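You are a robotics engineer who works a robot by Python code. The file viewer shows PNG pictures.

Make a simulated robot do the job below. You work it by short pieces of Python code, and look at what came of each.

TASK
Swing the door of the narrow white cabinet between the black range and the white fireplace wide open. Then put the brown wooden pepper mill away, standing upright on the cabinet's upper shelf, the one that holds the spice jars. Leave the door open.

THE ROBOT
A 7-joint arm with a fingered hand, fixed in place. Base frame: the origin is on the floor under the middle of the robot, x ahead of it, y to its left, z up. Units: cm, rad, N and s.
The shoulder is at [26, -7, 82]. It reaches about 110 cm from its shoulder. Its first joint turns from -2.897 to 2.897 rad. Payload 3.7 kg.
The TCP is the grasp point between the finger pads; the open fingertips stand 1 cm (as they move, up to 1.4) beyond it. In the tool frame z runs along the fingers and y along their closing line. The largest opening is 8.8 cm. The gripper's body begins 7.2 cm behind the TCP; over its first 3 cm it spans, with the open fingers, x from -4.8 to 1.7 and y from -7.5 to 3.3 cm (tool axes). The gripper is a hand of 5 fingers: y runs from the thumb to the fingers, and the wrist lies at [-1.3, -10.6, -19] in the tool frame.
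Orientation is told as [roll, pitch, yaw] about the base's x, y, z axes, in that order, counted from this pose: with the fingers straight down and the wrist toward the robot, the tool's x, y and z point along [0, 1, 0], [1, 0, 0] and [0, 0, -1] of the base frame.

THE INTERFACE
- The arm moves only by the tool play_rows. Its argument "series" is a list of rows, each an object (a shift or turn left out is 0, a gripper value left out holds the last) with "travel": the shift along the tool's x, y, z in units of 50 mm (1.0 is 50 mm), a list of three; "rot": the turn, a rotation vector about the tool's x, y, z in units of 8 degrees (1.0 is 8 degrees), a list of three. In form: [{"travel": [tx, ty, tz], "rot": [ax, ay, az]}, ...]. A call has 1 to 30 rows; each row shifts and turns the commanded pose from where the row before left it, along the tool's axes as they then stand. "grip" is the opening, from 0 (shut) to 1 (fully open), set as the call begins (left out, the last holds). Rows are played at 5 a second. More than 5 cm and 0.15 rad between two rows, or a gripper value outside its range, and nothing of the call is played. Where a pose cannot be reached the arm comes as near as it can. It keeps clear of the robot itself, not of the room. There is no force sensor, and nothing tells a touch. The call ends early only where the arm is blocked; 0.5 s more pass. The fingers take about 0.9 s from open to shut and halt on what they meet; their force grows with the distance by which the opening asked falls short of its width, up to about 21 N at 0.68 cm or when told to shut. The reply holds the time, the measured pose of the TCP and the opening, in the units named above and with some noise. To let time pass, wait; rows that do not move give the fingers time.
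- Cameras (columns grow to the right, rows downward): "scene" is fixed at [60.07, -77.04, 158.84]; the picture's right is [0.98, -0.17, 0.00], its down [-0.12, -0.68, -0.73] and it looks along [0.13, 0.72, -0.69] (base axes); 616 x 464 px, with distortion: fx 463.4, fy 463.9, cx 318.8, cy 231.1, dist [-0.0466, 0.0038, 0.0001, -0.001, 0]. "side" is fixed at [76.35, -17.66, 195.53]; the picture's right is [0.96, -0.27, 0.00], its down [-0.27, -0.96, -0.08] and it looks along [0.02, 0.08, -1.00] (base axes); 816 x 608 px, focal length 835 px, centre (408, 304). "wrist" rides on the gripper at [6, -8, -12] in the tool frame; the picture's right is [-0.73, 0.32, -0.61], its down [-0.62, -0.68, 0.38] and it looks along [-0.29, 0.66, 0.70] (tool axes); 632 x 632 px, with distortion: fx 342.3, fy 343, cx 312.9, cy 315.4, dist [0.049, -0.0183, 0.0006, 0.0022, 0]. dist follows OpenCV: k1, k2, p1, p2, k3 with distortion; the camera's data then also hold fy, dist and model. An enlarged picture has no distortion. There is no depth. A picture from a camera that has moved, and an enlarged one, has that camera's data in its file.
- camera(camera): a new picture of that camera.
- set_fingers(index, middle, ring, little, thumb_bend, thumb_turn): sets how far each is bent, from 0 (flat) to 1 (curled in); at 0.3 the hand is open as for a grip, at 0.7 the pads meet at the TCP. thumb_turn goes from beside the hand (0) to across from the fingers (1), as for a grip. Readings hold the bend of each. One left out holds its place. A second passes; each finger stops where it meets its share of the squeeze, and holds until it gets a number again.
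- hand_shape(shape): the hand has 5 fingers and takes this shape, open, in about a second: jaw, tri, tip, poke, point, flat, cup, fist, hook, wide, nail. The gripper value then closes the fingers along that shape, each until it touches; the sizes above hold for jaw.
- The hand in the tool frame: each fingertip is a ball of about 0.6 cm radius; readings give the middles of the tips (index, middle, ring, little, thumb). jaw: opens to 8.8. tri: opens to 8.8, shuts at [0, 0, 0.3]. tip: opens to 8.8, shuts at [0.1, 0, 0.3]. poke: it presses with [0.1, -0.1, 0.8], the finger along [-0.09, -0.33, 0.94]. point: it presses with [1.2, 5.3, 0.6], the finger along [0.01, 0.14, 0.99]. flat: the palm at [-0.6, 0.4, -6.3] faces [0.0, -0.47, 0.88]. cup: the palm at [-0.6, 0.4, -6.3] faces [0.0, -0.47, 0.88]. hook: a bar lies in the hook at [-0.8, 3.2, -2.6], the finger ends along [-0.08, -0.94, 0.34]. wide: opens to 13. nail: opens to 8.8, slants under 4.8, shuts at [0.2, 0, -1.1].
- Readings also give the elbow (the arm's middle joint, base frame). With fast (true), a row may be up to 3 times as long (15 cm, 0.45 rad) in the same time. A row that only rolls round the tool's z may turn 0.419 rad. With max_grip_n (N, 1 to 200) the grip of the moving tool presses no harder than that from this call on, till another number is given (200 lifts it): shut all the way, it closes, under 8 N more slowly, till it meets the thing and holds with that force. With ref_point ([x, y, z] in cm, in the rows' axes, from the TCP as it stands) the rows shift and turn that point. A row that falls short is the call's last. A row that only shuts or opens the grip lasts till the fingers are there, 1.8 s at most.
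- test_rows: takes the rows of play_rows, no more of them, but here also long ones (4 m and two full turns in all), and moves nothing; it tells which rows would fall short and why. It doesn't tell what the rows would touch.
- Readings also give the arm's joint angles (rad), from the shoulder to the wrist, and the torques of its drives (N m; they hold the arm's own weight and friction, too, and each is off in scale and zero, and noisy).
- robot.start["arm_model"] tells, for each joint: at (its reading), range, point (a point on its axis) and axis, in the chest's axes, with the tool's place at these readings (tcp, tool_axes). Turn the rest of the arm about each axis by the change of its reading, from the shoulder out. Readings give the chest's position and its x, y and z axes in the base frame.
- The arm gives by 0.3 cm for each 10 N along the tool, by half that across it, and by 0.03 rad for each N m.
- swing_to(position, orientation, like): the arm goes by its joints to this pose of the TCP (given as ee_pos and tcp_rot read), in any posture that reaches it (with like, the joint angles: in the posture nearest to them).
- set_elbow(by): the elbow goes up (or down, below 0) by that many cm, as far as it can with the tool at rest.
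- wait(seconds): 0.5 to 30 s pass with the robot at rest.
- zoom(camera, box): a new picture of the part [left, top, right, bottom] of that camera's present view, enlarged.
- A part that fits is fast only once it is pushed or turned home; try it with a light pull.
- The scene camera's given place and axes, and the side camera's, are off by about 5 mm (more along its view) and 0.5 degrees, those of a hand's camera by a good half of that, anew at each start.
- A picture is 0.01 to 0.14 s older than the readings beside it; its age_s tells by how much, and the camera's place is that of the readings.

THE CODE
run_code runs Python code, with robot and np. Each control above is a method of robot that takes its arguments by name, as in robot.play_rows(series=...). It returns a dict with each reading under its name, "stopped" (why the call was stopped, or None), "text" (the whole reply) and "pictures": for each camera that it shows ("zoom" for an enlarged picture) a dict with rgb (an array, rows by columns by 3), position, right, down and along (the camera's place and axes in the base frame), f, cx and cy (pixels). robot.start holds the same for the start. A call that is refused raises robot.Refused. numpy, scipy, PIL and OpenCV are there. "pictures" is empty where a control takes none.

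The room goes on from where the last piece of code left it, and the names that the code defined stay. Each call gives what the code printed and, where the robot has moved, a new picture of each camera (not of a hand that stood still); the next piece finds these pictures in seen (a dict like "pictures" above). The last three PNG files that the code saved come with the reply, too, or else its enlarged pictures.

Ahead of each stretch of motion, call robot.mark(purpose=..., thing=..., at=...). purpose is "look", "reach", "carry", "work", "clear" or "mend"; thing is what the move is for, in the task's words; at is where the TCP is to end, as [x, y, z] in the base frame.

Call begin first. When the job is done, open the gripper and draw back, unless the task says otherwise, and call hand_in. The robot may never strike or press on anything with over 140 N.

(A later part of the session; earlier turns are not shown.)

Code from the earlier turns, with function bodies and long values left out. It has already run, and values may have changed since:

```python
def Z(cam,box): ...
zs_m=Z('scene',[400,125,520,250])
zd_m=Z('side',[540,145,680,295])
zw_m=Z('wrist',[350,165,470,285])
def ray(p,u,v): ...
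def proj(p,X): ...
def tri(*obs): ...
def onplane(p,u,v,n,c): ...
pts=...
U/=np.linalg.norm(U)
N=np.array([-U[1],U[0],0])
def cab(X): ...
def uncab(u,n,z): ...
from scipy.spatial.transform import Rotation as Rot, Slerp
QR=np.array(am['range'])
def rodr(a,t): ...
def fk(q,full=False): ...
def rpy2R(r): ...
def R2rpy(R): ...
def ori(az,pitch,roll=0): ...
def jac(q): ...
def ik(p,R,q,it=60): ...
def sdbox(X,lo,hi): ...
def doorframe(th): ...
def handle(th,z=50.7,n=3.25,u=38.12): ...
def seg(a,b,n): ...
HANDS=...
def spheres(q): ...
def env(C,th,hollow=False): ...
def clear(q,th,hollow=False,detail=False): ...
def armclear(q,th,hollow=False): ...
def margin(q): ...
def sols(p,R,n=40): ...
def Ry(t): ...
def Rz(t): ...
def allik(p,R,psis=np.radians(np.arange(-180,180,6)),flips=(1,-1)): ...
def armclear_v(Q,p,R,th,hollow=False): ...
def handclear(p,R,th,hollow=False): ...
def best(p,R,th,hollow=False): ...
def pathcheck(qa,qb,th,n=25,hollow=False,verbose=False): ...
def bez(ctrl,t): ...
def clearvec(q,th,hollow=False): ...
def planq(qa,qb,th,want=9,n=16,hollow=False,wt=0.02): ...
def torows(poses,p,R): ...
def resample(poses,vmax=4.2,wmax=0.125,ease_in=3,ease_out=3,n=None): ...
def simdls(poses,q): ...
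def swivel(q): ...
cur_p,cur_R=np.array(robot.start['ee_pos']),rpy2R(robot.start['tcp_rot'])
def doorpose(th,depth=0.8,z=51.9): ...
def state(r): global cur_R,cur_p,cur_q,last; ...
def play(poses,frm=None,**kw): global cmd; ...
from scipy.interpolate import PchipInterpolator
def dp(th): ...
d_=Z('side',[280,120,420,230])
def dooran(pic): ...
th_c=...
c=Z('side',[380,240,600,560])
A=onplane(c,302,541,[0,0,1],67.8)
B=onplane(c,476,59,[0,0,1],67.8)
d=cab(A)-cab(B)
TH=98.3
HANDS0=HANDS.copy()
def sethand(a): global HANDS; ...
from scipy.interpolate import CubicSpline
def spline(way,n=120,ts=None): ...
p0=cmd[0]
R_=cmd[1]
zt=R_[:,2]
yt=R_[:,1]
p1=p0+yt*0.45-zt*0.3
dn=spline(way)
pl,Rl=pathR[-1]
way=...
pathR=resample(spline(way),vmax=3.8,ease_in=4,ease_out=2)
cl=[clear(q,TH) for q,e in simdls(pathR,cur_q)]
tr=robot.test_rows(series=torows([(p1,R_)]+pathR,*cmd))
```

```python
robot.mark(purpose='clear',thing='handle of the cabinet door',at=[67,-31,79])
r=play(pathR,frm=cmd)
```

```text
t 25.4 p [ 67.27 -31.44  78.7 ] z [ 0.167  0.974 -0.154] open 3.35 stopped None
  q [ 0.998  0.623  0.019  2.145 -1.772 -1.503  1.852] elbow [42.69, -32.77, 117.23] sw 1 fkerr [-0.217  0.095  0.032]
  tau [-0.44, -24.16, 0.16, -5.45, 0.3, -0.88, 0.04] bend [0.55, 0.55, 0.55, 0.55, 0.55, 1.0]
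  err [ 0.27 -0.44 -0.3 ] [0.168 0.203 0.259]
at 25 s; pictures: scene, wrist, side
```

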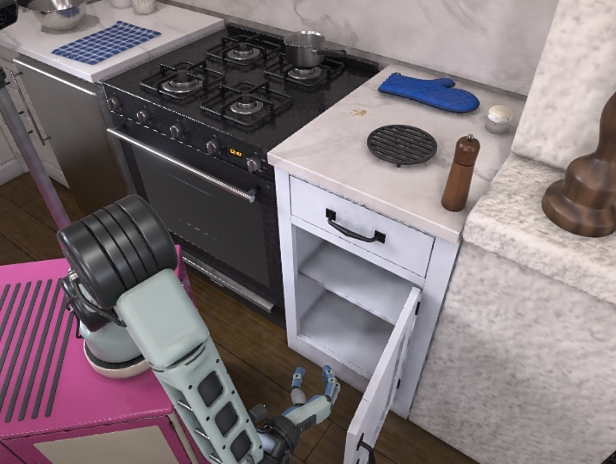

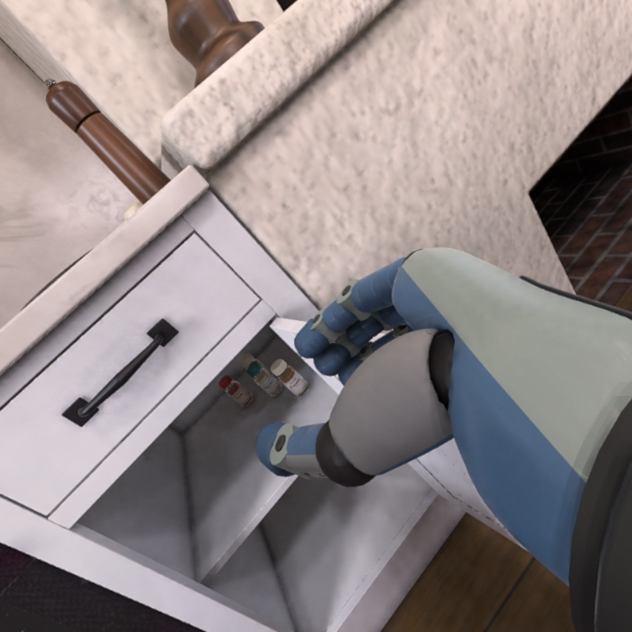

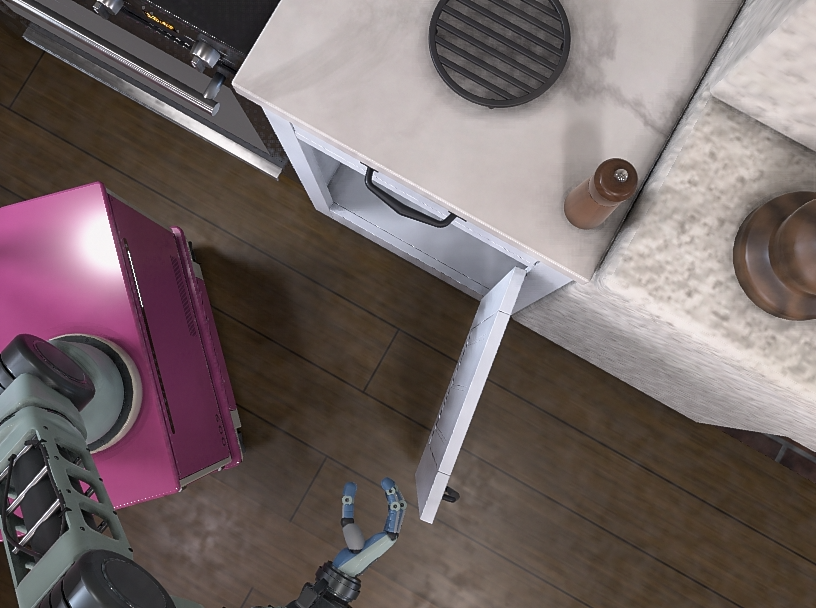

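```python
S3=dict(seen)
w1=Z('wrist',[40,300,372,632]);w2=Z('wrist',[190,310,350,470]);w3=Z('wrist',[20,50,240,270])
```

```text
at 25 s; pictures: 054_zoom.png, 055_zoom.png, 056_zoom.png
```

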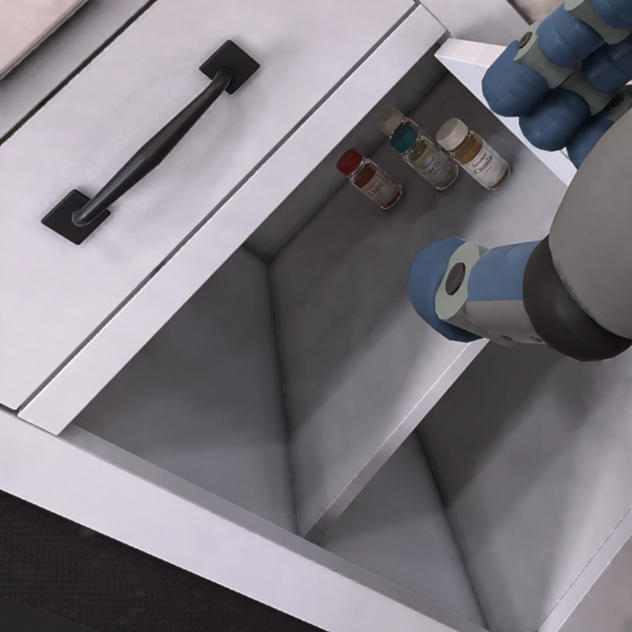

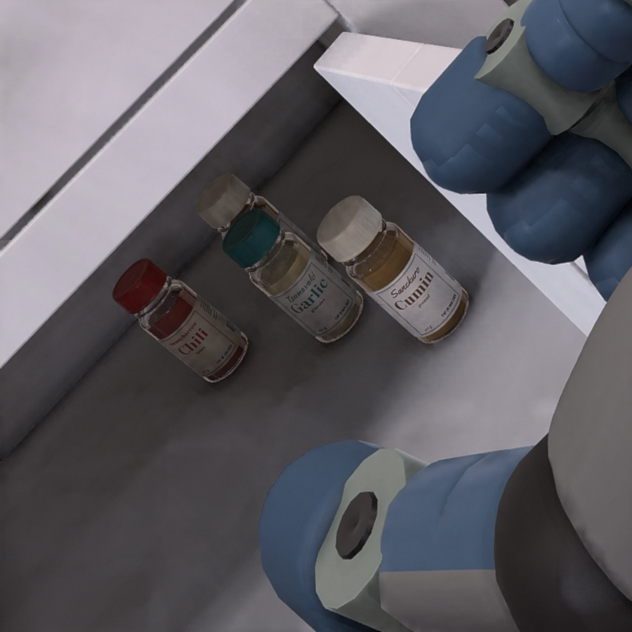

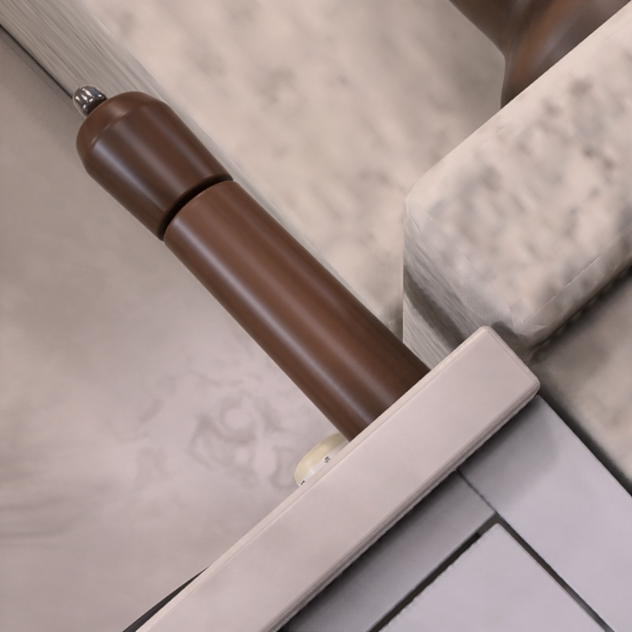

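```python
w4=Z('wrist',[160,470,320,630]);s4=Z('scene',[285,215,375,285]);s5=Z('scene',[285,290,375,360])
```

```text
at 25 s; pictures: 057_zoom.png, 058_zoom.png, 059_zoom.png
```

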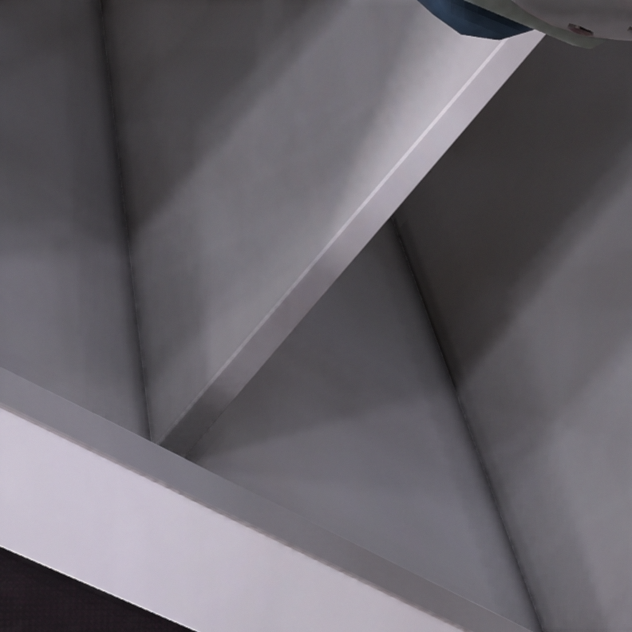

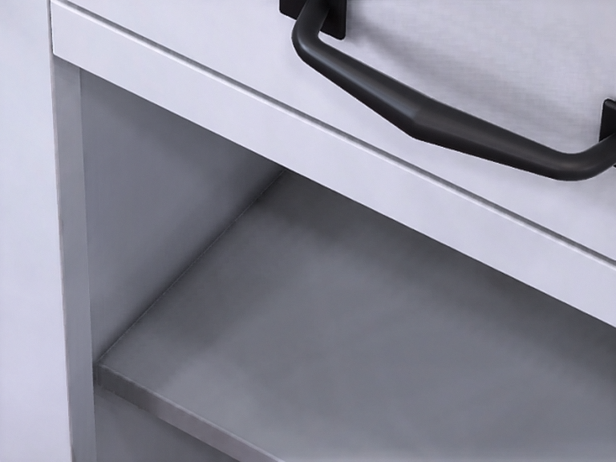

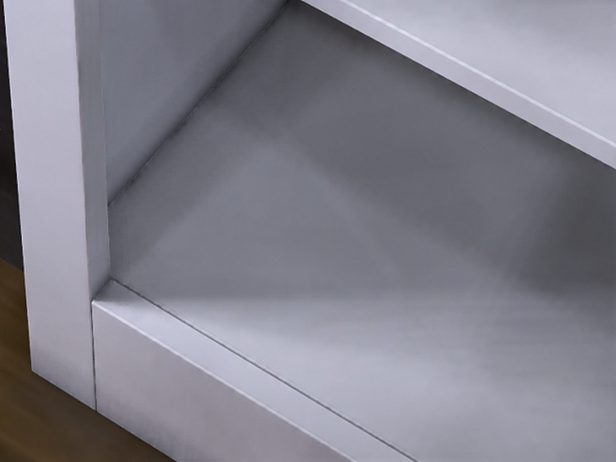

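```python
def line2d(obs,axes):
    # rays projected along the line's direction; returns least-squares point in the two other cabinet axes
    A=[];b_=[]
    for p,u,v in obs:
        o,d=ray(p,u,v);o=cab(o);d=np.array([d@U,d@N,d[2]]);o,d=o[list(axes)],d[list(axes)];nn=np.array([-d[1],d[0]]);nn/=np.linalg.norm(nn);A.append(nn);b_.append(nn@o)
    A=np.array(A);b_=np.array(b_);x=np.linalg.lstsq(A,b_,rcond=None)[0];return x,A@x-b_
print('shelf top edge (n,z)',line2d([(s4,100,364),(s4,280,460),(s5,350,3),(s5,616,145),(w4,160,443),(w4,330,243),(w4,505,41)],(1,2)))
print('shelf bot edge',line2d([(s5,305,1),(s5,616,168),(w4,190,458),(w4,393,214),(w4,545,36)],(1,2)))
print('rail low edge',line2d([(s4,55,54),(s4,616,326),(w1,59,434),(w1,447,31),(d_,116,98),(d_,490,306)],(1,2)))
print('rail low edge sc+wr',line2d([(s4,55,54),(s4,616,326),(w1,59,434),(w1,447,31)],(1,2)))
print('bottom rail top',line2d([(s5,94,303),(s5,350,460),(S3['wrist'],340,628),(S3['wrist'],440,498),(d_,297,494),(d_,490,604)],(1,2)))
print('shelf/wall (u,z)',line2d([(s4,98,361),(s4,285,170),(w4,149,438),(w4,102,0)],(0,2)))
print('floor/wall (u,z)',line2d([(s5,110,205),(s5,293,3),(w4,542,630),(w4,395,218),(d_,286,370),(d_,358,238)],(0,2)))
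for zs in (41,42,43):
    print(zs,'backleft',cab(onplane(w1,269,262,[0,0,1],zs)),[cab(onplane(w2,u,v,[0,0,1],zs)).round(1) for u,v in ((224,358),(338,318),(441,315))])
X,r_=tri(*pts['mill_knob'],(w3,88,100));print(X,r_,cab(X))
```

```text
shelf top edge (n,z) (array([-5.846, 41.289]), array([-0.044, -0.005,  0.   ,  0.048,  0.002,  0.039, -0.041]))
shelf bot edge (array([-6.028, 39.365]), array([-0.031,  0.032, -0.094,  0.06 ,  0.034]))
rail low edge (array([-0.525, 68.332]), array([-0.14 , -0.053,  0.168, -0.058,  0.063,  0.05 ]))
rail low edge sc+wr (array([-0.277, 68.475]), array([-0.043,  0.044,  0.112, -0.113]))
bottom rail top (array([-0.499, 10.504]), array([ 0.01 ,  0.012,  0.298, -0.318,  0.041, -0.043]))
shelf/wall (u,z) (array([43.447, 42.86 ]), array([ 0.012, -0.013, -0.065,  0.066]))
floor/wall (u,z) (array([44.337, 12.772]), array([ 0.25 ,  0.459, -0.358, -0.193, -0.007, -0.158]))
41 backleft [ 44.904 -63.152  41.   ] [array([ 20.4, -44.4,  41. ]), array([ 11.9, -34.9,  41. ]), array([  6.7, -24.6,  41. ])]
42 backleft [ 44.033 -60.616  42.   ] [array([ 20.1, -42.2,  42. ]), array([ 11.8, -33. ,  42. ]), array([  6.7, -22.9,  42. ])]
43 backleft [ 43.163 -58.08   43.   ] [array([ 19.8, -40.1,  43. ]), array([ 11.6, -31.1,  43. ]), array([  6.7, -21.2,  43. ])]
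[103.403  -4.111 109.518] [0.13  0.208 0.255 0.086] [ -0.765  -6.105 109.518]
at 25 s; pictures: none, as the robot has not moved
```

```python
TH=99;sethand(3.0)
ZS=41.6;ZC=91.5
for pitch in (0,10,20):
  for u in (16,22,28):
    row=[]
    for az in (30,45,60,75,90):
        p=uncab(u,-12.5,ZS+11+1.5);R=ori(az,pitch);Q,psi=allik(p,R,np.radians(np.arange(-30,91,5)),flips=(-1,))
        m=np.minimum(Q-QR[:,0],QR[:,1]-Q).min(1);c_,E=armclear_v(Q,p,R,TH,True);s_=np.minimum(m*20,c_);i=s_.argmax()
        ok=np.degrees(psi[s_>2.5])
        row.append('az%d %4.1f(%3d)[%s] h%.1f'%(az,s_[i],np.degrees(psi[i]),'%d..%d'%(ok.min(),ok.max()) if len(ok) else '-',handclear(p,R,TH,True)))
    print('p',pitch,'u',u,' | '.join(row))
MILL=np.array([103.42,-4.12,ZC])
for pitch in (0,10,20):
    row=[]
    for az in (0,15,30,45,60,75):
        p=MILL+[0,0,11];R=ori(az,pitch);Q,psi=allik(p,R,np.radians([0.,20]),flips=(-1,));c_,E=armclear_v(Q,p,R,TH,True)
        sethand(5);row.append('az%d %.1f h%.1f q5,6 %.1f %.1f'%(az,c_[0],handclear(p,R,TH,True),Q[0,4],Q[0,5]))
    print('p',pitch,' | '.join(row))
```

```text
p 0 u 16 az30  5.0( 45)[35..90] h5.3 | az45  9.5( 55)[20..90] h5.3 | az60 10.3( 45)[5..90] h5.4 | az75  8.7( 25)[-5..90] h5.6 | az90  3.0( -5)[-10..90] h4.1
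p 0 u 22 az30 -0.3( 35)[-] h2.8 | az45  5.3( 40)[25..90] h5.3 | az60 10.5( 50)[14..90] h5.4 | az75 10.5( 40)[5..90] h5.6 | az90  8.8( 29)[0..90] h5.5
p 0 u 28 az30 -2.4( 40)[-] h-3.0 | az45  1.6( 35)[-] h1.7 | az60  6.2( 40)[20..90] h5.4 | az75 10.9( 50)[10..90] h5.6 | az90 10.3( 45)[5..90] h5.5
p 10 u 16 az30  5.0( 59)[35..90] h3.3 | az45  7.7( 59)[20..90] h3.3 | az60  8.9( 50)[5..90] h3.3 | az75  8.5( 35)[-5..90] h3.4 | az90  3.1( -5)[-10..90] h3.4
p 10 u 22 az30 -0.4( 29)[-] h2.8 | az45  5.3( 40)[25..90] h3.3 | az60  8.9( 55)[10..90] h3.3 | az75  9.3( 50)[0..90] h3.4 | az90  8.4( 40)[0..90] h3.4
p 10 u 28 az30 -2.5( 35)[-] h-3.0 | az45  1.5( 10)[-] h1.6 | az60  6.2( 45)[20..90] h3.3 | az75  9.3( 55)[10..90] h3.4 | az90  8.8( 50)[5..90] h3.4
p 20 u 16 az30  3.1( 70)[59..90] h1.6 | az45  4.6( 50)[25..90] h1.6 | az60  6.0( 35)[10..90] h1.6 | az75  6.5( 35)[0..90] h1.6 | az90  3.5(  5)[0..90] h1.6
p 20 u 22 az30 -0.6( 59)[-] h1.6 | az45  4.6( 55)[35..90] h1.6 | az60  6.0( 40)[14..90] h1.6 | az75  6.5( 40)[5..90] h1.6 | az90  6.0( 29)[5..90] h1.6
p 20 u 28 az30 -3.1(-20)[-] h-3.1 | az45  0.9(  5)[-] h1.4 | az60  5.6( 45)[25..90] h1.6 | az75  6.5( 40)[14..90] h1.6 | az90  6.0( 35)[10..90] h1.6
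p 0 az0 3.9 h1.9 q5,6 1.1 -1.0 | az15 4.4 h1.1 q5,6 0.8 -0.8 | az30 6.5 h0.6 q5,6 0.3 -0.7 | az45 8.9 h0.5 q5,6 -0.3 -0.7 | az60 10.5 h0.5 q5,6 -0.8 -0.8 | az75 9.1 h0.4 q5,6 -1.1 -1.0
p 10 az0 7.2 h2.4 q5,6 1.3 -0.9 | az15 7.6 h1.5 q5,6 1.0 -0.7 | az30 9.2 h1.0 q5,6 0.4 -0.5 | az45 11.2 h0.9 q5,6 -0.4 -0.5 | az60 12.2 h0.9 q5,6 -1.0 -0.7 | az75 10.2 h0.9 q5,6 -1.3 -0.9
p 20 az0 10.4 h2.7 q5,6 1.5 -0.9 | az15 10.6 h2.0 q5,6 1.3 -0.6 | az30 11.9 h1.4 q5,6 0.7 -0.3 | az45 13.4 h1.2 q5,6 -0.6 -0.3 | az60 13.4 h1.2 q5,6 -1.2 -0.5 | az75 11.5 h1.2 q5,6 -1.5 -0.8
at 25 s; pictures: none, as the robot has not moved
```

```python
print('ledge flat edge',line2d([(zd_m,703,0),(zd_m,450,465),(zw_m,200,35),(zw_m,280,215),(zw_m,355,410)],(0,2)))
print('ledge side',[cab(onplane(zd_m,u,v,[0,0,1],96.2)) for u,v in((638,0),(360,510))])
def prof(p,l,r):
    out=[]
    for u,v in (l,r):
        o,d=ray(p,u,v);dh=d[:2]/np.linalg.norm(d[:2]);w=MILL[:2]-o[:2];t=(w@dh)/np.linalg.norm(d[:2]);out.append((np.cross(dh,w),(o+t*d)[2]))
    return np.round(out,2).tolist()
print('groove',prof(w3,(163,238),(233,179)),prof(zs_m,(282,132),(362,146)))
print('head',prof(w3,(80,157),(157,101)),prof(zs_m,(293,72),(382,84)))
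print('low',prof(w3,(340,433),(425,366)),prof(zs_m,(236,282),(328,298)))
print('knob top',prof(w3,(80,90),(80,90)))
print('counter z',line2d([(w3,483,326),(w3,140,628),(zs_m,0,273),(zs_m,300,402),(zd_m,0,378),(zd_m,315,553)],(1,2)))
```

```text
ledge flat edge (array([-6.614, 97.645]), array([-0.01 ,  0.01 , -0.049,  0.145, -0.096]))
ledge side [array([ -5.136, -16.682,  96.2  ]), array([-5.167,  0.911, 96.2  ])]
groove [[-2.14, 104.05], [2.1, 103.96]] [[-2.03, 103.43], [2.38, 103.58]]
head [[-2.15, 108.19], [2.07, 107.89]] [[-2.22, 107.37], [2.5, 107.69]]
low [[-2.92, 93.41], [2.52, 93.05]] [[-2.6, 92.24], [2.88, 92.61]]
knob top [[-0.04, 109.94], [-0.04, 109.94]]
counter z (array([ 1.852, 91.901]), array([-0.053,  0.108,  0.03 , -0.122,  0.042,  0.027]))
at 25 s; pictures: none, as the robot has not moved
```

```python
ZC=91.7;MILL=np.array([103.42,-4.10,ZC])
AZG,PG=30,8
Rm=ori(AZG,PG);pm=MILL+[0,0,10.9]+Rm[:,2]*0.7
zh=np.array([np.cos(np.radians(AZG)),np.sin(np.radians(AZG)),0])
ppre=pm-zh*9+[0,0,1.0]
sethand(4.6)
way=[(cur_p,(80.3,8.9)),((73,-23,90),(64,8)),((84,-14.5,101),(42,8)),(ppre,(AZG,PG))]
pathM=resample(spline(way),vmax=4.2,ease_in=2,ease_out=3);print(len(pathM))
sim=simdls(pathM+[(pm,Rm)],cur_q)
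for (q,e),(p,R) in zip(sim,pathM+[(pm,Rm)]):print(p,q,'%.3f'%e,round(swivel(q)),'%.1f'%clear(q,TH))
tr=robot.test_rows(series=torows(pathM,cur_p,cur_R));print(tr['text'])
if min(clear(q,TH) for q,e in sim[:-1])>3.5 and 'every row is in reach' in tr['text']:
    robot.mark(purpose='reach',thing='brown wooden pepper mill',at=[float(v) for v in pm])
    r=play(pathM,grip=0.88);print(r['fingertips'])
    a=Z('side',[470,150,660,310]);b=Z('scene',[380,120,500,240]);c=Z('wrist',[60,170,460,570])
```

```text
14
[ 67.721 -30.654  79.723] [ 0.989  0.596  0.027  2.165 -1.735 -1.488  1.859] 0.000 1 8.3
[ 68.635 -29.087  81.769] [ 0.971  0.536  0.041  2.213 -1.665 -1.458  1.877] 0.000 1 10.3
[ 70.087 -26.772  84.826] [ 0.94   0.444  0.064  2.276 -1.551 -1.406  1.908] 0.000 2 13.3
[ 71.706 -24.534  87.857] [ 0.902  0.351  0.09   2.326 -1.428 -1.34   1.944] 0.000 2 16.3
[ 73.549 -22.411  90.841] [ 0.856  0.261  0.12   2.359 -1.299 -1.257  1.982] 0.000 2 19.2
[ 75.647 -20.402  93.734] [ 0.802  0.178  0.154  2.375 -1.157 -1.151  2.012] 0.000 2 21.2
[ 78.022 -18.462  96.455] [ 0.741  0.109  0.195  2.373 -0.998 -1.023  2.02 ] 0.000 1 19.0
[ 80.708 -16.552  98.889] [ 0.676  0.064  0.24   2.348 -0.82  -0.883  1.988] 0.000 1 17.0
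[ 83.747 -14.649 100.87 ] [ 0.611  0.051  0.288  2.302 -0.618 -0.752  1.901] 0.000 1 14.3
[ 87.128 -12.762 102.203] [ 0.544  0.072  0.33   2.238 -0.383 -0.65   1.746] 0.000 2 11.3
[ 90.713 -10.925 102.958] [ 0.467  0.118  0.353  2.162 -0.116 -0.59   1.535] 0.000 3 8.1
[ 93.461  -9.581 103.279] [ 0.399  0.162  0.349  2.098  0.078 -0.571  1.37 ] 0.000 4 5.8
[ 95.304  -8.695 103.433] [ 0.349  0.193  0.338  2.053  0.195 -0.567  1.268] 0.000 4 4.5
[ 96.226  -8.253 103.503] [ 0.324  0.209  0.33   2.029  0.249 -0.567  1.221] 0.000 4 4.1
[104.02   -3.753 102.503] [ 0.199  0.371  0.315  1.826  0.445 -0.566  1.014] 0.000 7 1.0
every row is in reach
fingertips at the last pose, as now bent (base frame): [[97.7, -9.9, 104.2], [97.4, -9.9, 102.8], [97.2, -10.2, 101.5], [96.2, -11.0, 100.4], [95.3, -6.0, 103.7]]
t 29.0 p [ 96.04  -8.03 103.85] z [ 0.859  0.494 -0.135] open 7.87 stopped None
  q [ 0.309  0.197  0.316  2.037  0.25  -0.567  1.225] elbow [38.85, -9.84, 126.91] sw 4 fkerr [-0.237  0.018 -0.015]
  tau [-0.41, -18.12, 0.67, -9.89, -0.17, -0.8, -0.04] bend [0.34, 0.35, 0.35, 0.35, 0.33, 0.98]
  err [-0.186  0.223  0.347] [-0.139 -0.333 -0.045]
[[0.46, 4.48, 0.34], [-0.81, 4.32, 0.28], [-2.25, 4.49, -0.08], [-3.65, 4.38, -1.46], [-0.03, -4.61, 0.31]]
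at 29 s; pictures: scene, wrist, side, 062_zoom.png, 063_zoom.png, 064_zoom.png
```

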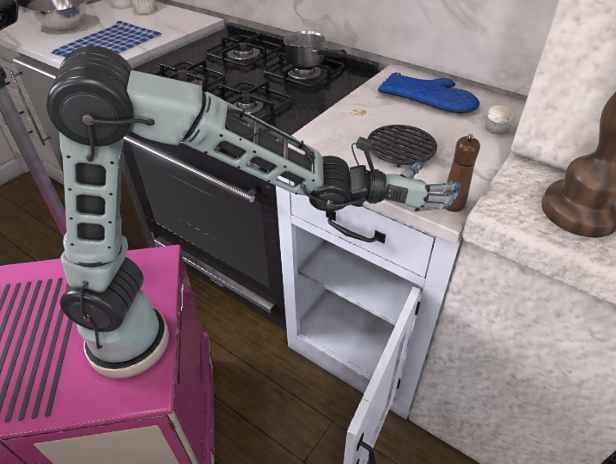

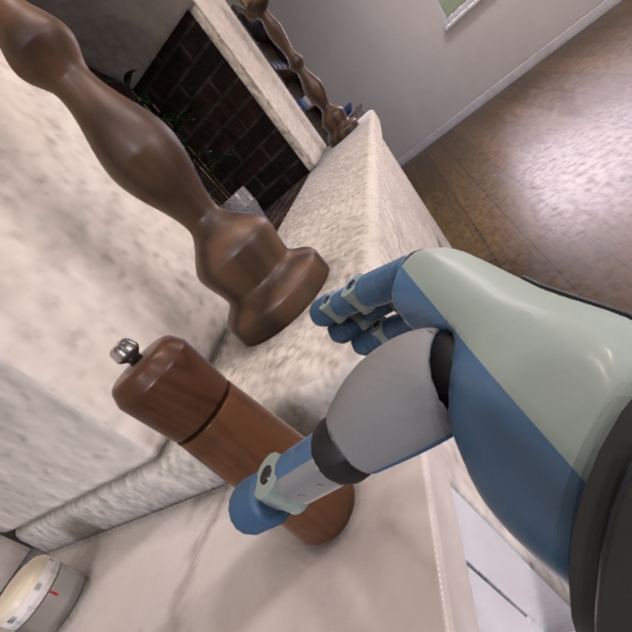

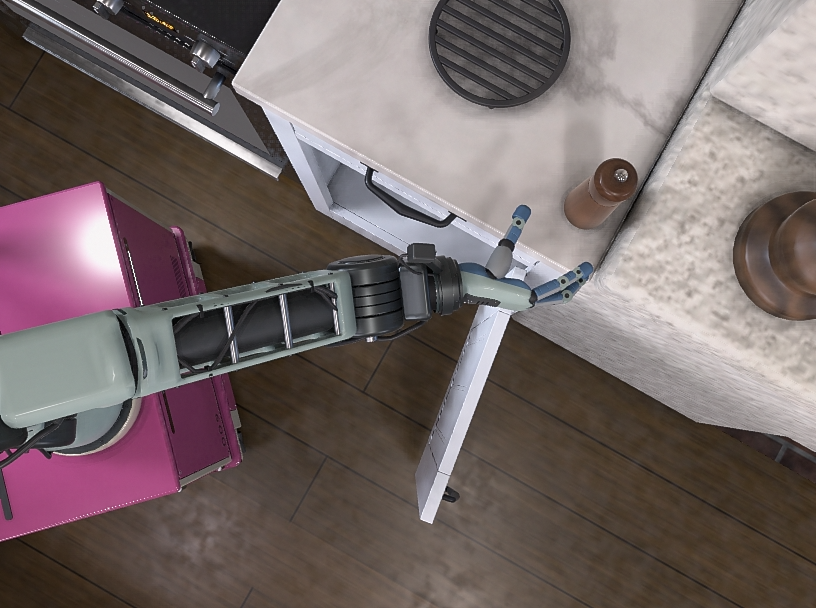

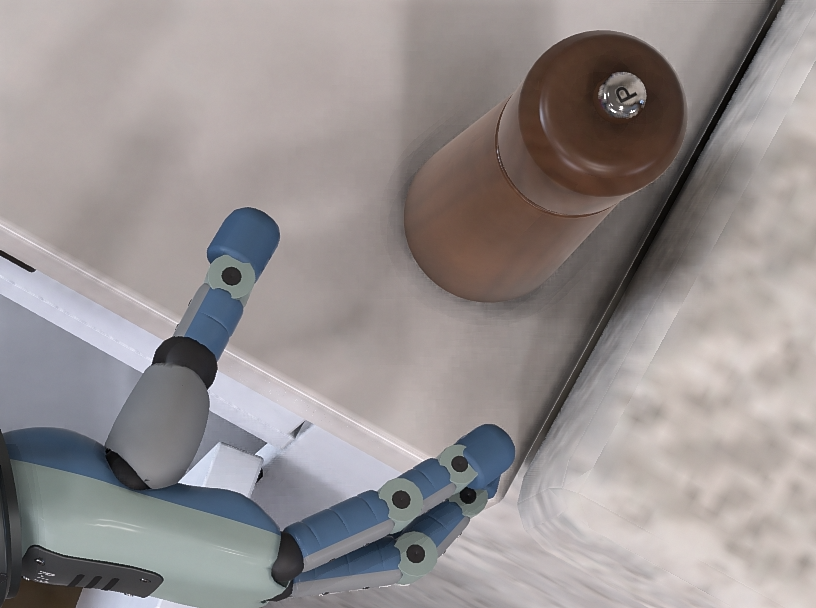

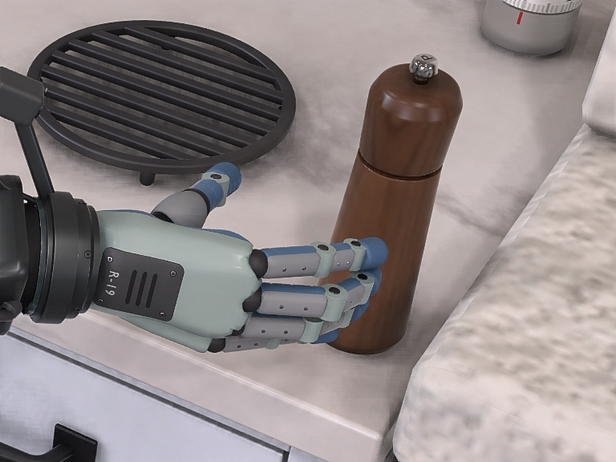

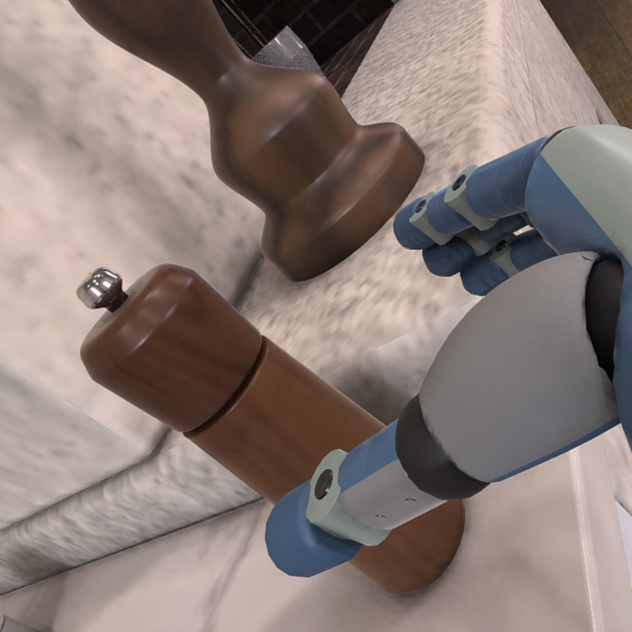

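```python
S4=dict(seen);mill_c=c;pre_state=(cur_p.copy(),cur_R.copy())
tips=cur_p+np.array(last['fingertips'])@cur_R.T
ti,_=tri((a,488,450),(b,374,250));tt,_=tri((a,251,235),(b,227,177))
print('diff',tips[0]-ti,tips[4]-tt)
kf,_=tri((a,623,94),(b,424,66));print('knob fixed',kf,'corrected',kf+(tips[0]-ti+tips[4]-tt)/2)
print('knob wrist+side',tri((a,623,94),(c,100,288)))
print('knob wrists',tri((c,100,288),(w3,88,100),(zw_m,499,143)))
print('knob all',tri((a,623,94),(b,424,66),(c,100,288),(w3,88,100),(zw_m,499,143)))
print('groove',prof(c,(186,434),(264,336)))
```

```text
diff [0.142 0.37  0.033] [0.313 0.174 0.063]
knob fixed [103.583  -3.895 109.357] corrected [103.81   -3.623 109.405]
knob wrist+side (array([103.445,  -3.751, 109.482]), array([0.134, 0.134]))
knob wrists (array([103.122,  -4.02 , 109.504]), array([0.35 , 0.174, 0.244]))
knob all (array([103.41 ,  -3.989, 109.502]), array([0.106, 0.186, 0.363, 0.032, 0.366]))
groove [[-2.63, 103.94], [1.7, 103.92]]
at 29 s; pictures: none, as the robot has not moved
```

```python
MILL=np.array([103.6,-3.75,ZC])
pm=MILL+[0,0,10.95]+Rm[:,2]*0.6
robot.mark(purpose='reach',thing='brown wooden pepper mill',at=[float(v) for v in pm])
r=play(resample([(cur_p,cur_R),(pm,Rm)],vmax=2.2,ease_in=1,ease_out=3))
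a=Z('side',[520,120,680,280]);b=Z('scene',[400,120,520,240]);c=Z('wrist',[110,170,460,520])
```

```text
t 30.8 p [104.21  -3.36 102.4 ] z [ 0.856  0.496 -0.142] open 7.87 stopped None
  q [ 0.166  0.367  0.281  1.824  0.452 -0.557  1.019] elbow [46.33, -9.34, 123.88] sw 6 fkerr [-0.212 -0.026  0.127]
  tau [-0.81, -22.5, 1.02, -9.91, -0.18, -0.86, -0.03] bend [0.34, 0.35, 0.35, 0.35, 0.33, 0.98]
  err [ 0.095  0.093 -0.166] [0.108 0.272 0.069]
at 31 s; pictures: scene, wrist, side, 067_zoom.png, 068_zoom.png, 069_zoom.png
```

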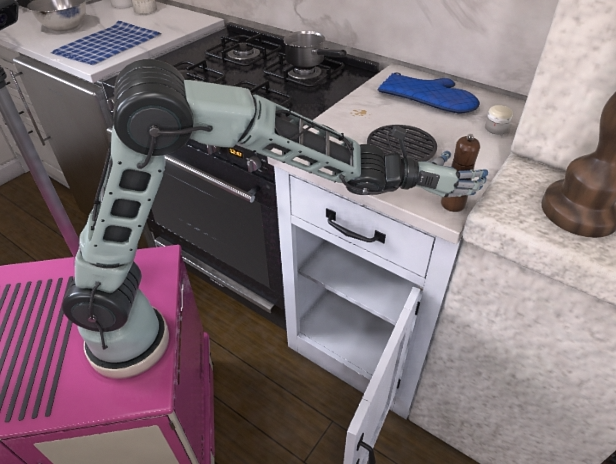

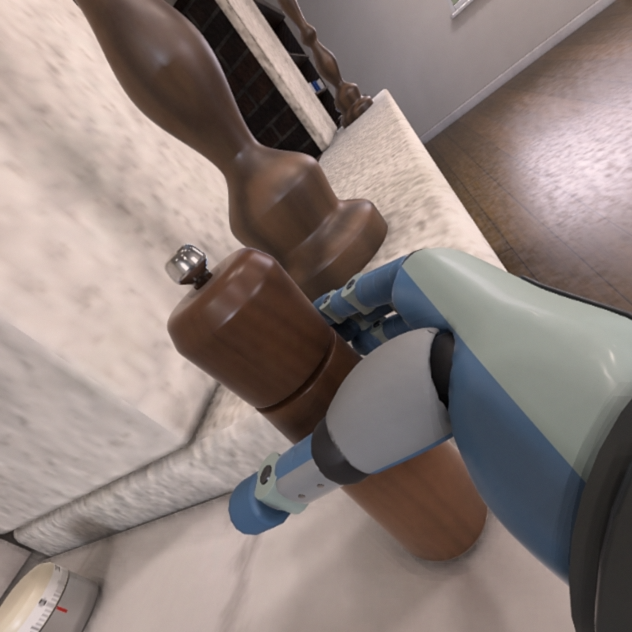

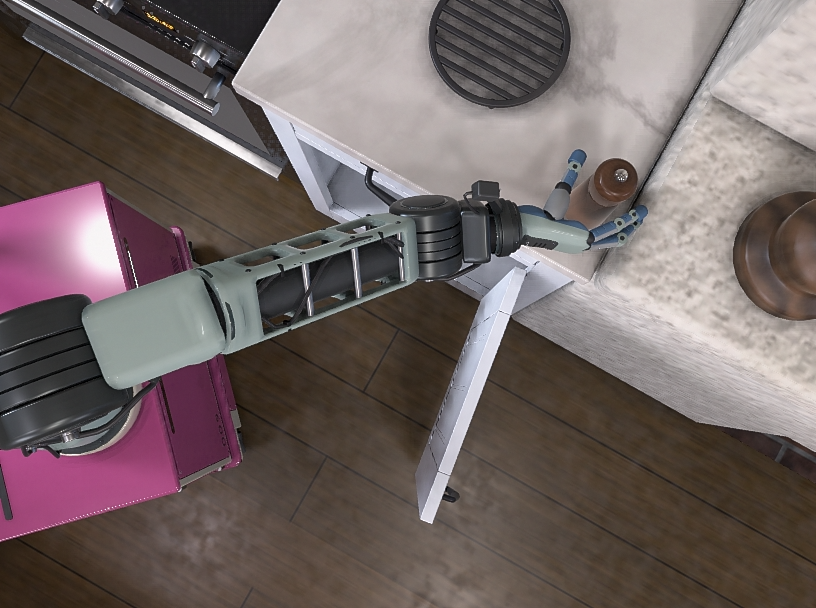

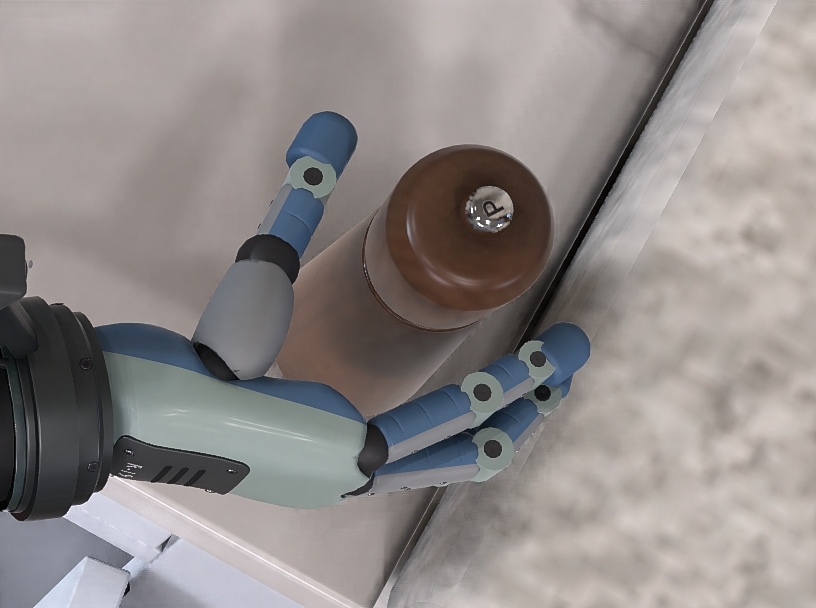

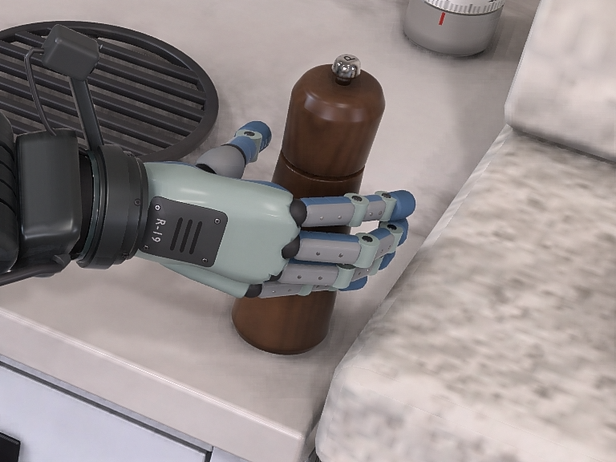

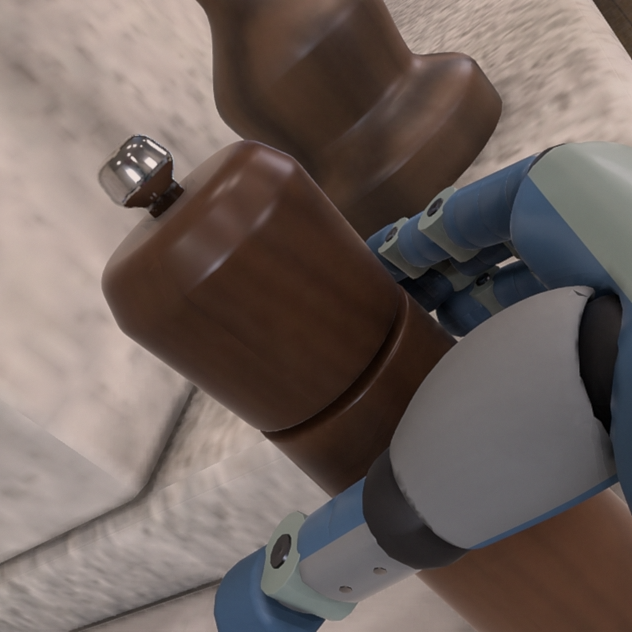

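```python
pre_c=c;pre_a=a;pre_b=b
r=robot.play_rows(series=[{}],grip=0.0,max_grip_n=15);state(r);print(r['fingertips'])
a=Z('side',[520,120,680,280]);b=Z('scene',[400,120,520,240]);c=Z('wrist',[110,170,460,520])
```

```text
t 32.9 p [104.2   -3.35 102.4 ] z [ 0.856  0.496 -0.142] open 3.84 stopped None
  q [ 0.166  0.367  0.281  1.824  0.45  -0.557  1.021] elbow [46.33, -9.34, 123.88] sw 6 fkerr [-0.201 -0.016  0.139]
  tau [-0.88, -22.55, 1.1, -10.02, -0.23, -0.72, -0.02] bend [0.58, 0.55, 0.5, 0.52, 0.49, 1.0]
[[0.54, 1.85, 0.35], [-0.87, 2.24, 0.27], [-2.29, 2.91, -0.06], [-3.6, 2.68, -0.97], [-0.01, -3.2, 0.2]]
at 33 s; pictures: scene, wrist, side, 072_zoom.png, 073_zoom.png, 074_zoom.png
```

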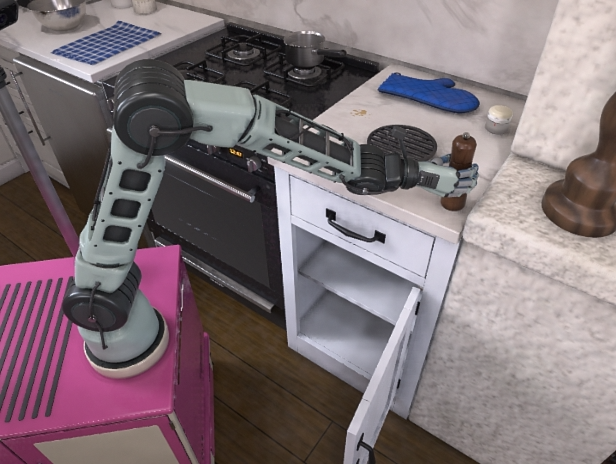

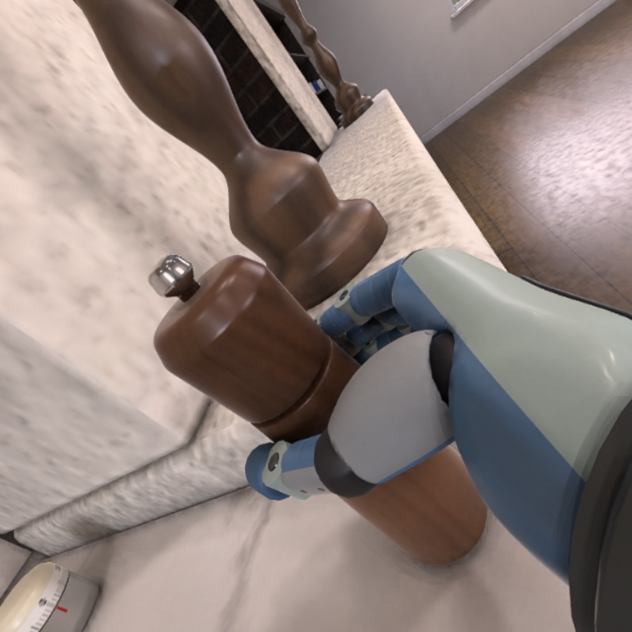

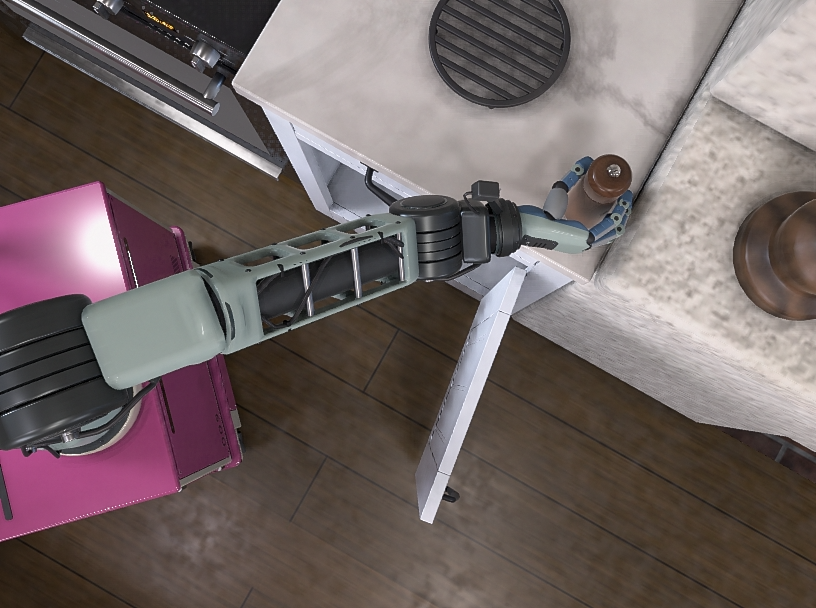

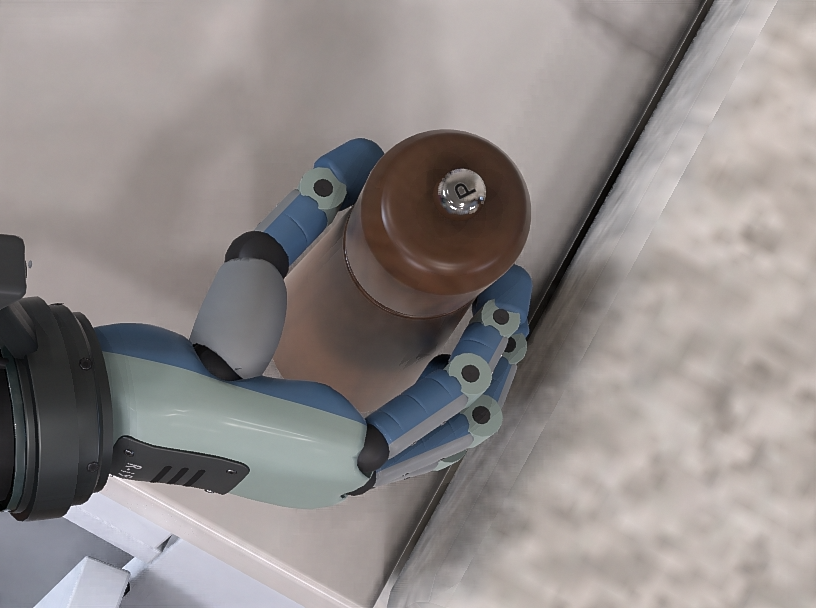

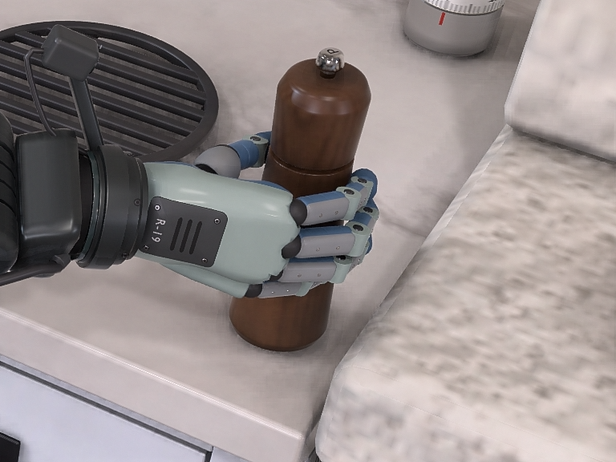

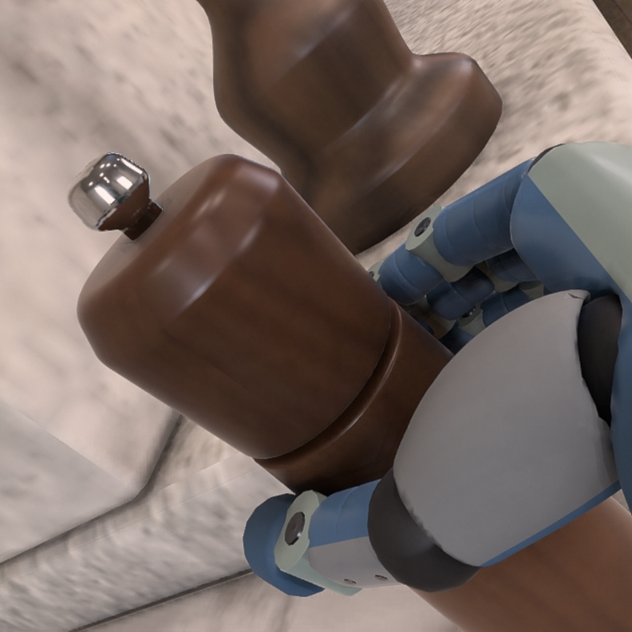

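```python
k0,_=tri((pre_a,490,209),(pre_b,346,66));k1,_=tri((a,462,191),(b,330,59));print(k0,k1,k1-k0)
base_shift=np.array([-0.13,0.05,0])
axis_w=np.array([0,0,17.6])+(k1-k0)*[1,1,0]-base_shift;axis_w/=np.linalg.norm(axis_w);print(axis_w,np.degrees(np.arccos(axis_w[2])))
grasp_p,grasp_R=cur_p.copy(),cur_R.copy()
ax_t=grasp_R.T@axis_w;base_t=grasp_R.T@(MILL+base_shift+[0,0,0.15]-grasp_p);print('axis in tool',ax_t,'base in tool',base_t)
def upright(az):
    R=ori(az,PG);v=R@ax_t;cr=np.cross(v,[0,0,1.]);return Rot.from_rotvec(cr/np.linalg.norm(cr)*np.arcsin(np.linalg.norm(cr))).as_matrix()@R
def setmill():
    global HANDS
    sethand(2.8);HANDS=np.vstack([HANDS,[[*(base_t+ax_t*h),r_] for h,r_ in((2.0,2.9),(6,2.6),(10,2.3),(14,2.3),(16.3,2.2))]])
setmill()
def millpose(u,n,zb,az):
    R=upright(az);return uncab(u,n,zb)-R@base_t,R
def splineP(way,n=150):
    Wp=np.array([w[0] for w in way]);s=np.r_[0,np.cumsum(np.linalg.norm(np.diff(Wp,axis=0),axis=1)**0.75)]
    f=CubicSpline(s,Wp,bc_type='natural');R0_=way[0][1];rv=np.array([Rot.from_matrix(w[1]@R0_.T).as_rotvec() for w in way]);g=PchipInterpolator(s,rv)
    return [(f(x),Rot.from_rotvec(g(x)).as_matrix()@R0_) for x in np.linspace(0,s[-1],n)]
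UP,AZP=20,68
way=[(cur_p,cur_R),(cur_p+[-0.2,0.1,2.0],cur_R),millpose(1.5,-1.5,96.2,33),millpose(6,8,95,42),millpose(13,15,83,55),millpose(19,16,62,65),millpose(20,14,48,AZP),millpose(UP,9,44,AZP)]
pathC=resample(splineP(way),vmax=3.7,ease_in=4,ease_out=3);print(len(pathC))
for (q,e),(p,R) in zip(simdls(pathC,cur_q),pathC):print(cab(p+R@base_t).round(1),q.round(2),'%.3f'%e,round(swivel(q)),{k:float(v[0]) for k,v in clear(q,TH,True,True).items()})
print(robot.test_rows(series=torows(pathC,cur_p,cur_R))['text'])
```

```text
[103.542  -3.928 109.419] [102.928  -3.249 109.491] [-0.614  0.679  0.072]
[-0.027  0.036  0.999] 2.580552810387764
axis in tool [ 0.988 -0.049 -0.148] base in tool [-10.558  -0.021   0.703]
25
[-0.5 -6.5 92.6] [ 0.16  0.36  0.28  1.81  0.46 -0.54  1.01] 0.000 6 {'cab': 1.7, 'top': 0.1, 'fire': 2.1}
[-0.3 -6.3 94. ] [ 0.16  0.34  0.27  1.8   0.48 -0.52  0.99] 0.000 6 {'cab': 3.1, 'top': 1.5, 'fire': 2.7}
[ 0.4 -4.7 95.3] [ 0.19  0.3   0.29  1.82  0.45 -0.47  1.04] 0.000 5 {'cab': 4.4, 'top': 2.8, 'fire': 3.3}
[ 1.3 -2.1 96.1] [ 0.28  0.25  0.33  1.88  0.32 -0.42  1.16] 0.000 5 {'cab': 5.2, 'top': 3.6, 'fire': 4.2}
[ 2.5  1.3 96.5] [ 0.41  0.18  0.42  1.95  0.1  -0.41  1.36] 0.000 5 {'cab': 5.8, 'top': 4.0, 'fire': 5.5}
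[ 4.   4.6 96.3] [ 0.57  0.13  0.5   2.03 -0.18 -0.42  1.61] 0.000 4 {'cab': 6.7, 'top': 4.3, 'fire': 7.3}
[ 5.7  7.6 95.3] [ 0.68  0.08  0.55  2.11 -0.43 -0.49  1.83] 0.000 3 {'cab': 7.8, 'top': 5.2}
[ 7.5 10.  93.3] [ 0.74  0.05  0.55  2.2  -0.59 -0.59  1.95] 0.000 2 {'top': 6.2}
[ 9.1 12.  90.8] [ 0.77  0.05  0.53  2.27 -0.68 -0.69  1.99] 0.000 2 {'top': 7.3}
[10.7 13.4 88. ] [ 0.79  0.07  0.52  2.34 -0.74 -0.79  1.97] 0.000 2 {}
[12.2 14.5 84.9] [ 0.8   0.11  0.51  2.4  -0.76 -0.88  1.91] 0.000 3 {}
[13.6 15.3 81.7] [ 0.8   0.16  0.5   2.46 -0.77 -0.95  1.83] 0.000 5 {}
[14.8 15.7 78.3] [ 0.79  0.23  0.5   2.5  -0.77 -1.02  1.74] 0.000 7 {}
[16. 16. 75.] [ 0.78  0.32  0.48  2.53 -0.77 -1.09  1.64] 0.000 9 {}
[17.  16.1 71.5] [ 0.76  0.42  0.47  2.55 -0.78 -1.14  1.53] 0.000 11 {}
[17.9 16.1 68. ] [ 0.74  0.53  0.45  2.56 -0.79 -1.2   1.43] 0.000 13 {}
[18.6 16.  64.5] [ 0.73  0.64  0.43  2.56 -0.81 -1.25  1.34] 0.000 14 {}
[19.1 16.  61. ] [ 0.71  0.74  0.4   2.55 -0.83 -1.29  1.26] 0.000 16 {}
[19.5 16.  57.4] [ 0.69  0.85  0.37  2.52 -0.86 -1.33  1.19] 0.000 17 {}
[19.8 15.8 53.8] [ 0.67  0.95  0.35  2.49 -0.88 -1.36  1.13] 0.000 18 {}
[19.9 15.1 50.3] [ 0.65  1.05  0.33  2.44 -0.9  -1.37  1.09] 0.000 19 {}
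[20.  13.3 47.2] [ 0.62  1.13  0.33  2.38 -0.88 -1.38  1.07] 0.000 20 {}
[20.  11.3 45.4] [ 0.58  1.17  0.34  2.33 -0.85 -1.38  1.05] 0.000 22 {}
[20.   9.8 44.5] [ 0.56  1.2   0.36  2.3  -0.83 -1.37  1.05] 0.000 23 {}
[20.  9. 44.] [ 0.55  1.21  0.36  2.28 -0.81 -1.37  1.05] 0.000 24 {}
every row is in reach
fingertips at the last pose, as now bent (base frame): [[81.0, 0.1, 54.9], [81.1, -0.2, 53.5], [81.5, -0.9, 52.1], [80.8, -1.9, 51.0], [76.1, 1.8, 54.7]]
at 33 s; pictures: scene, wrist, side
```

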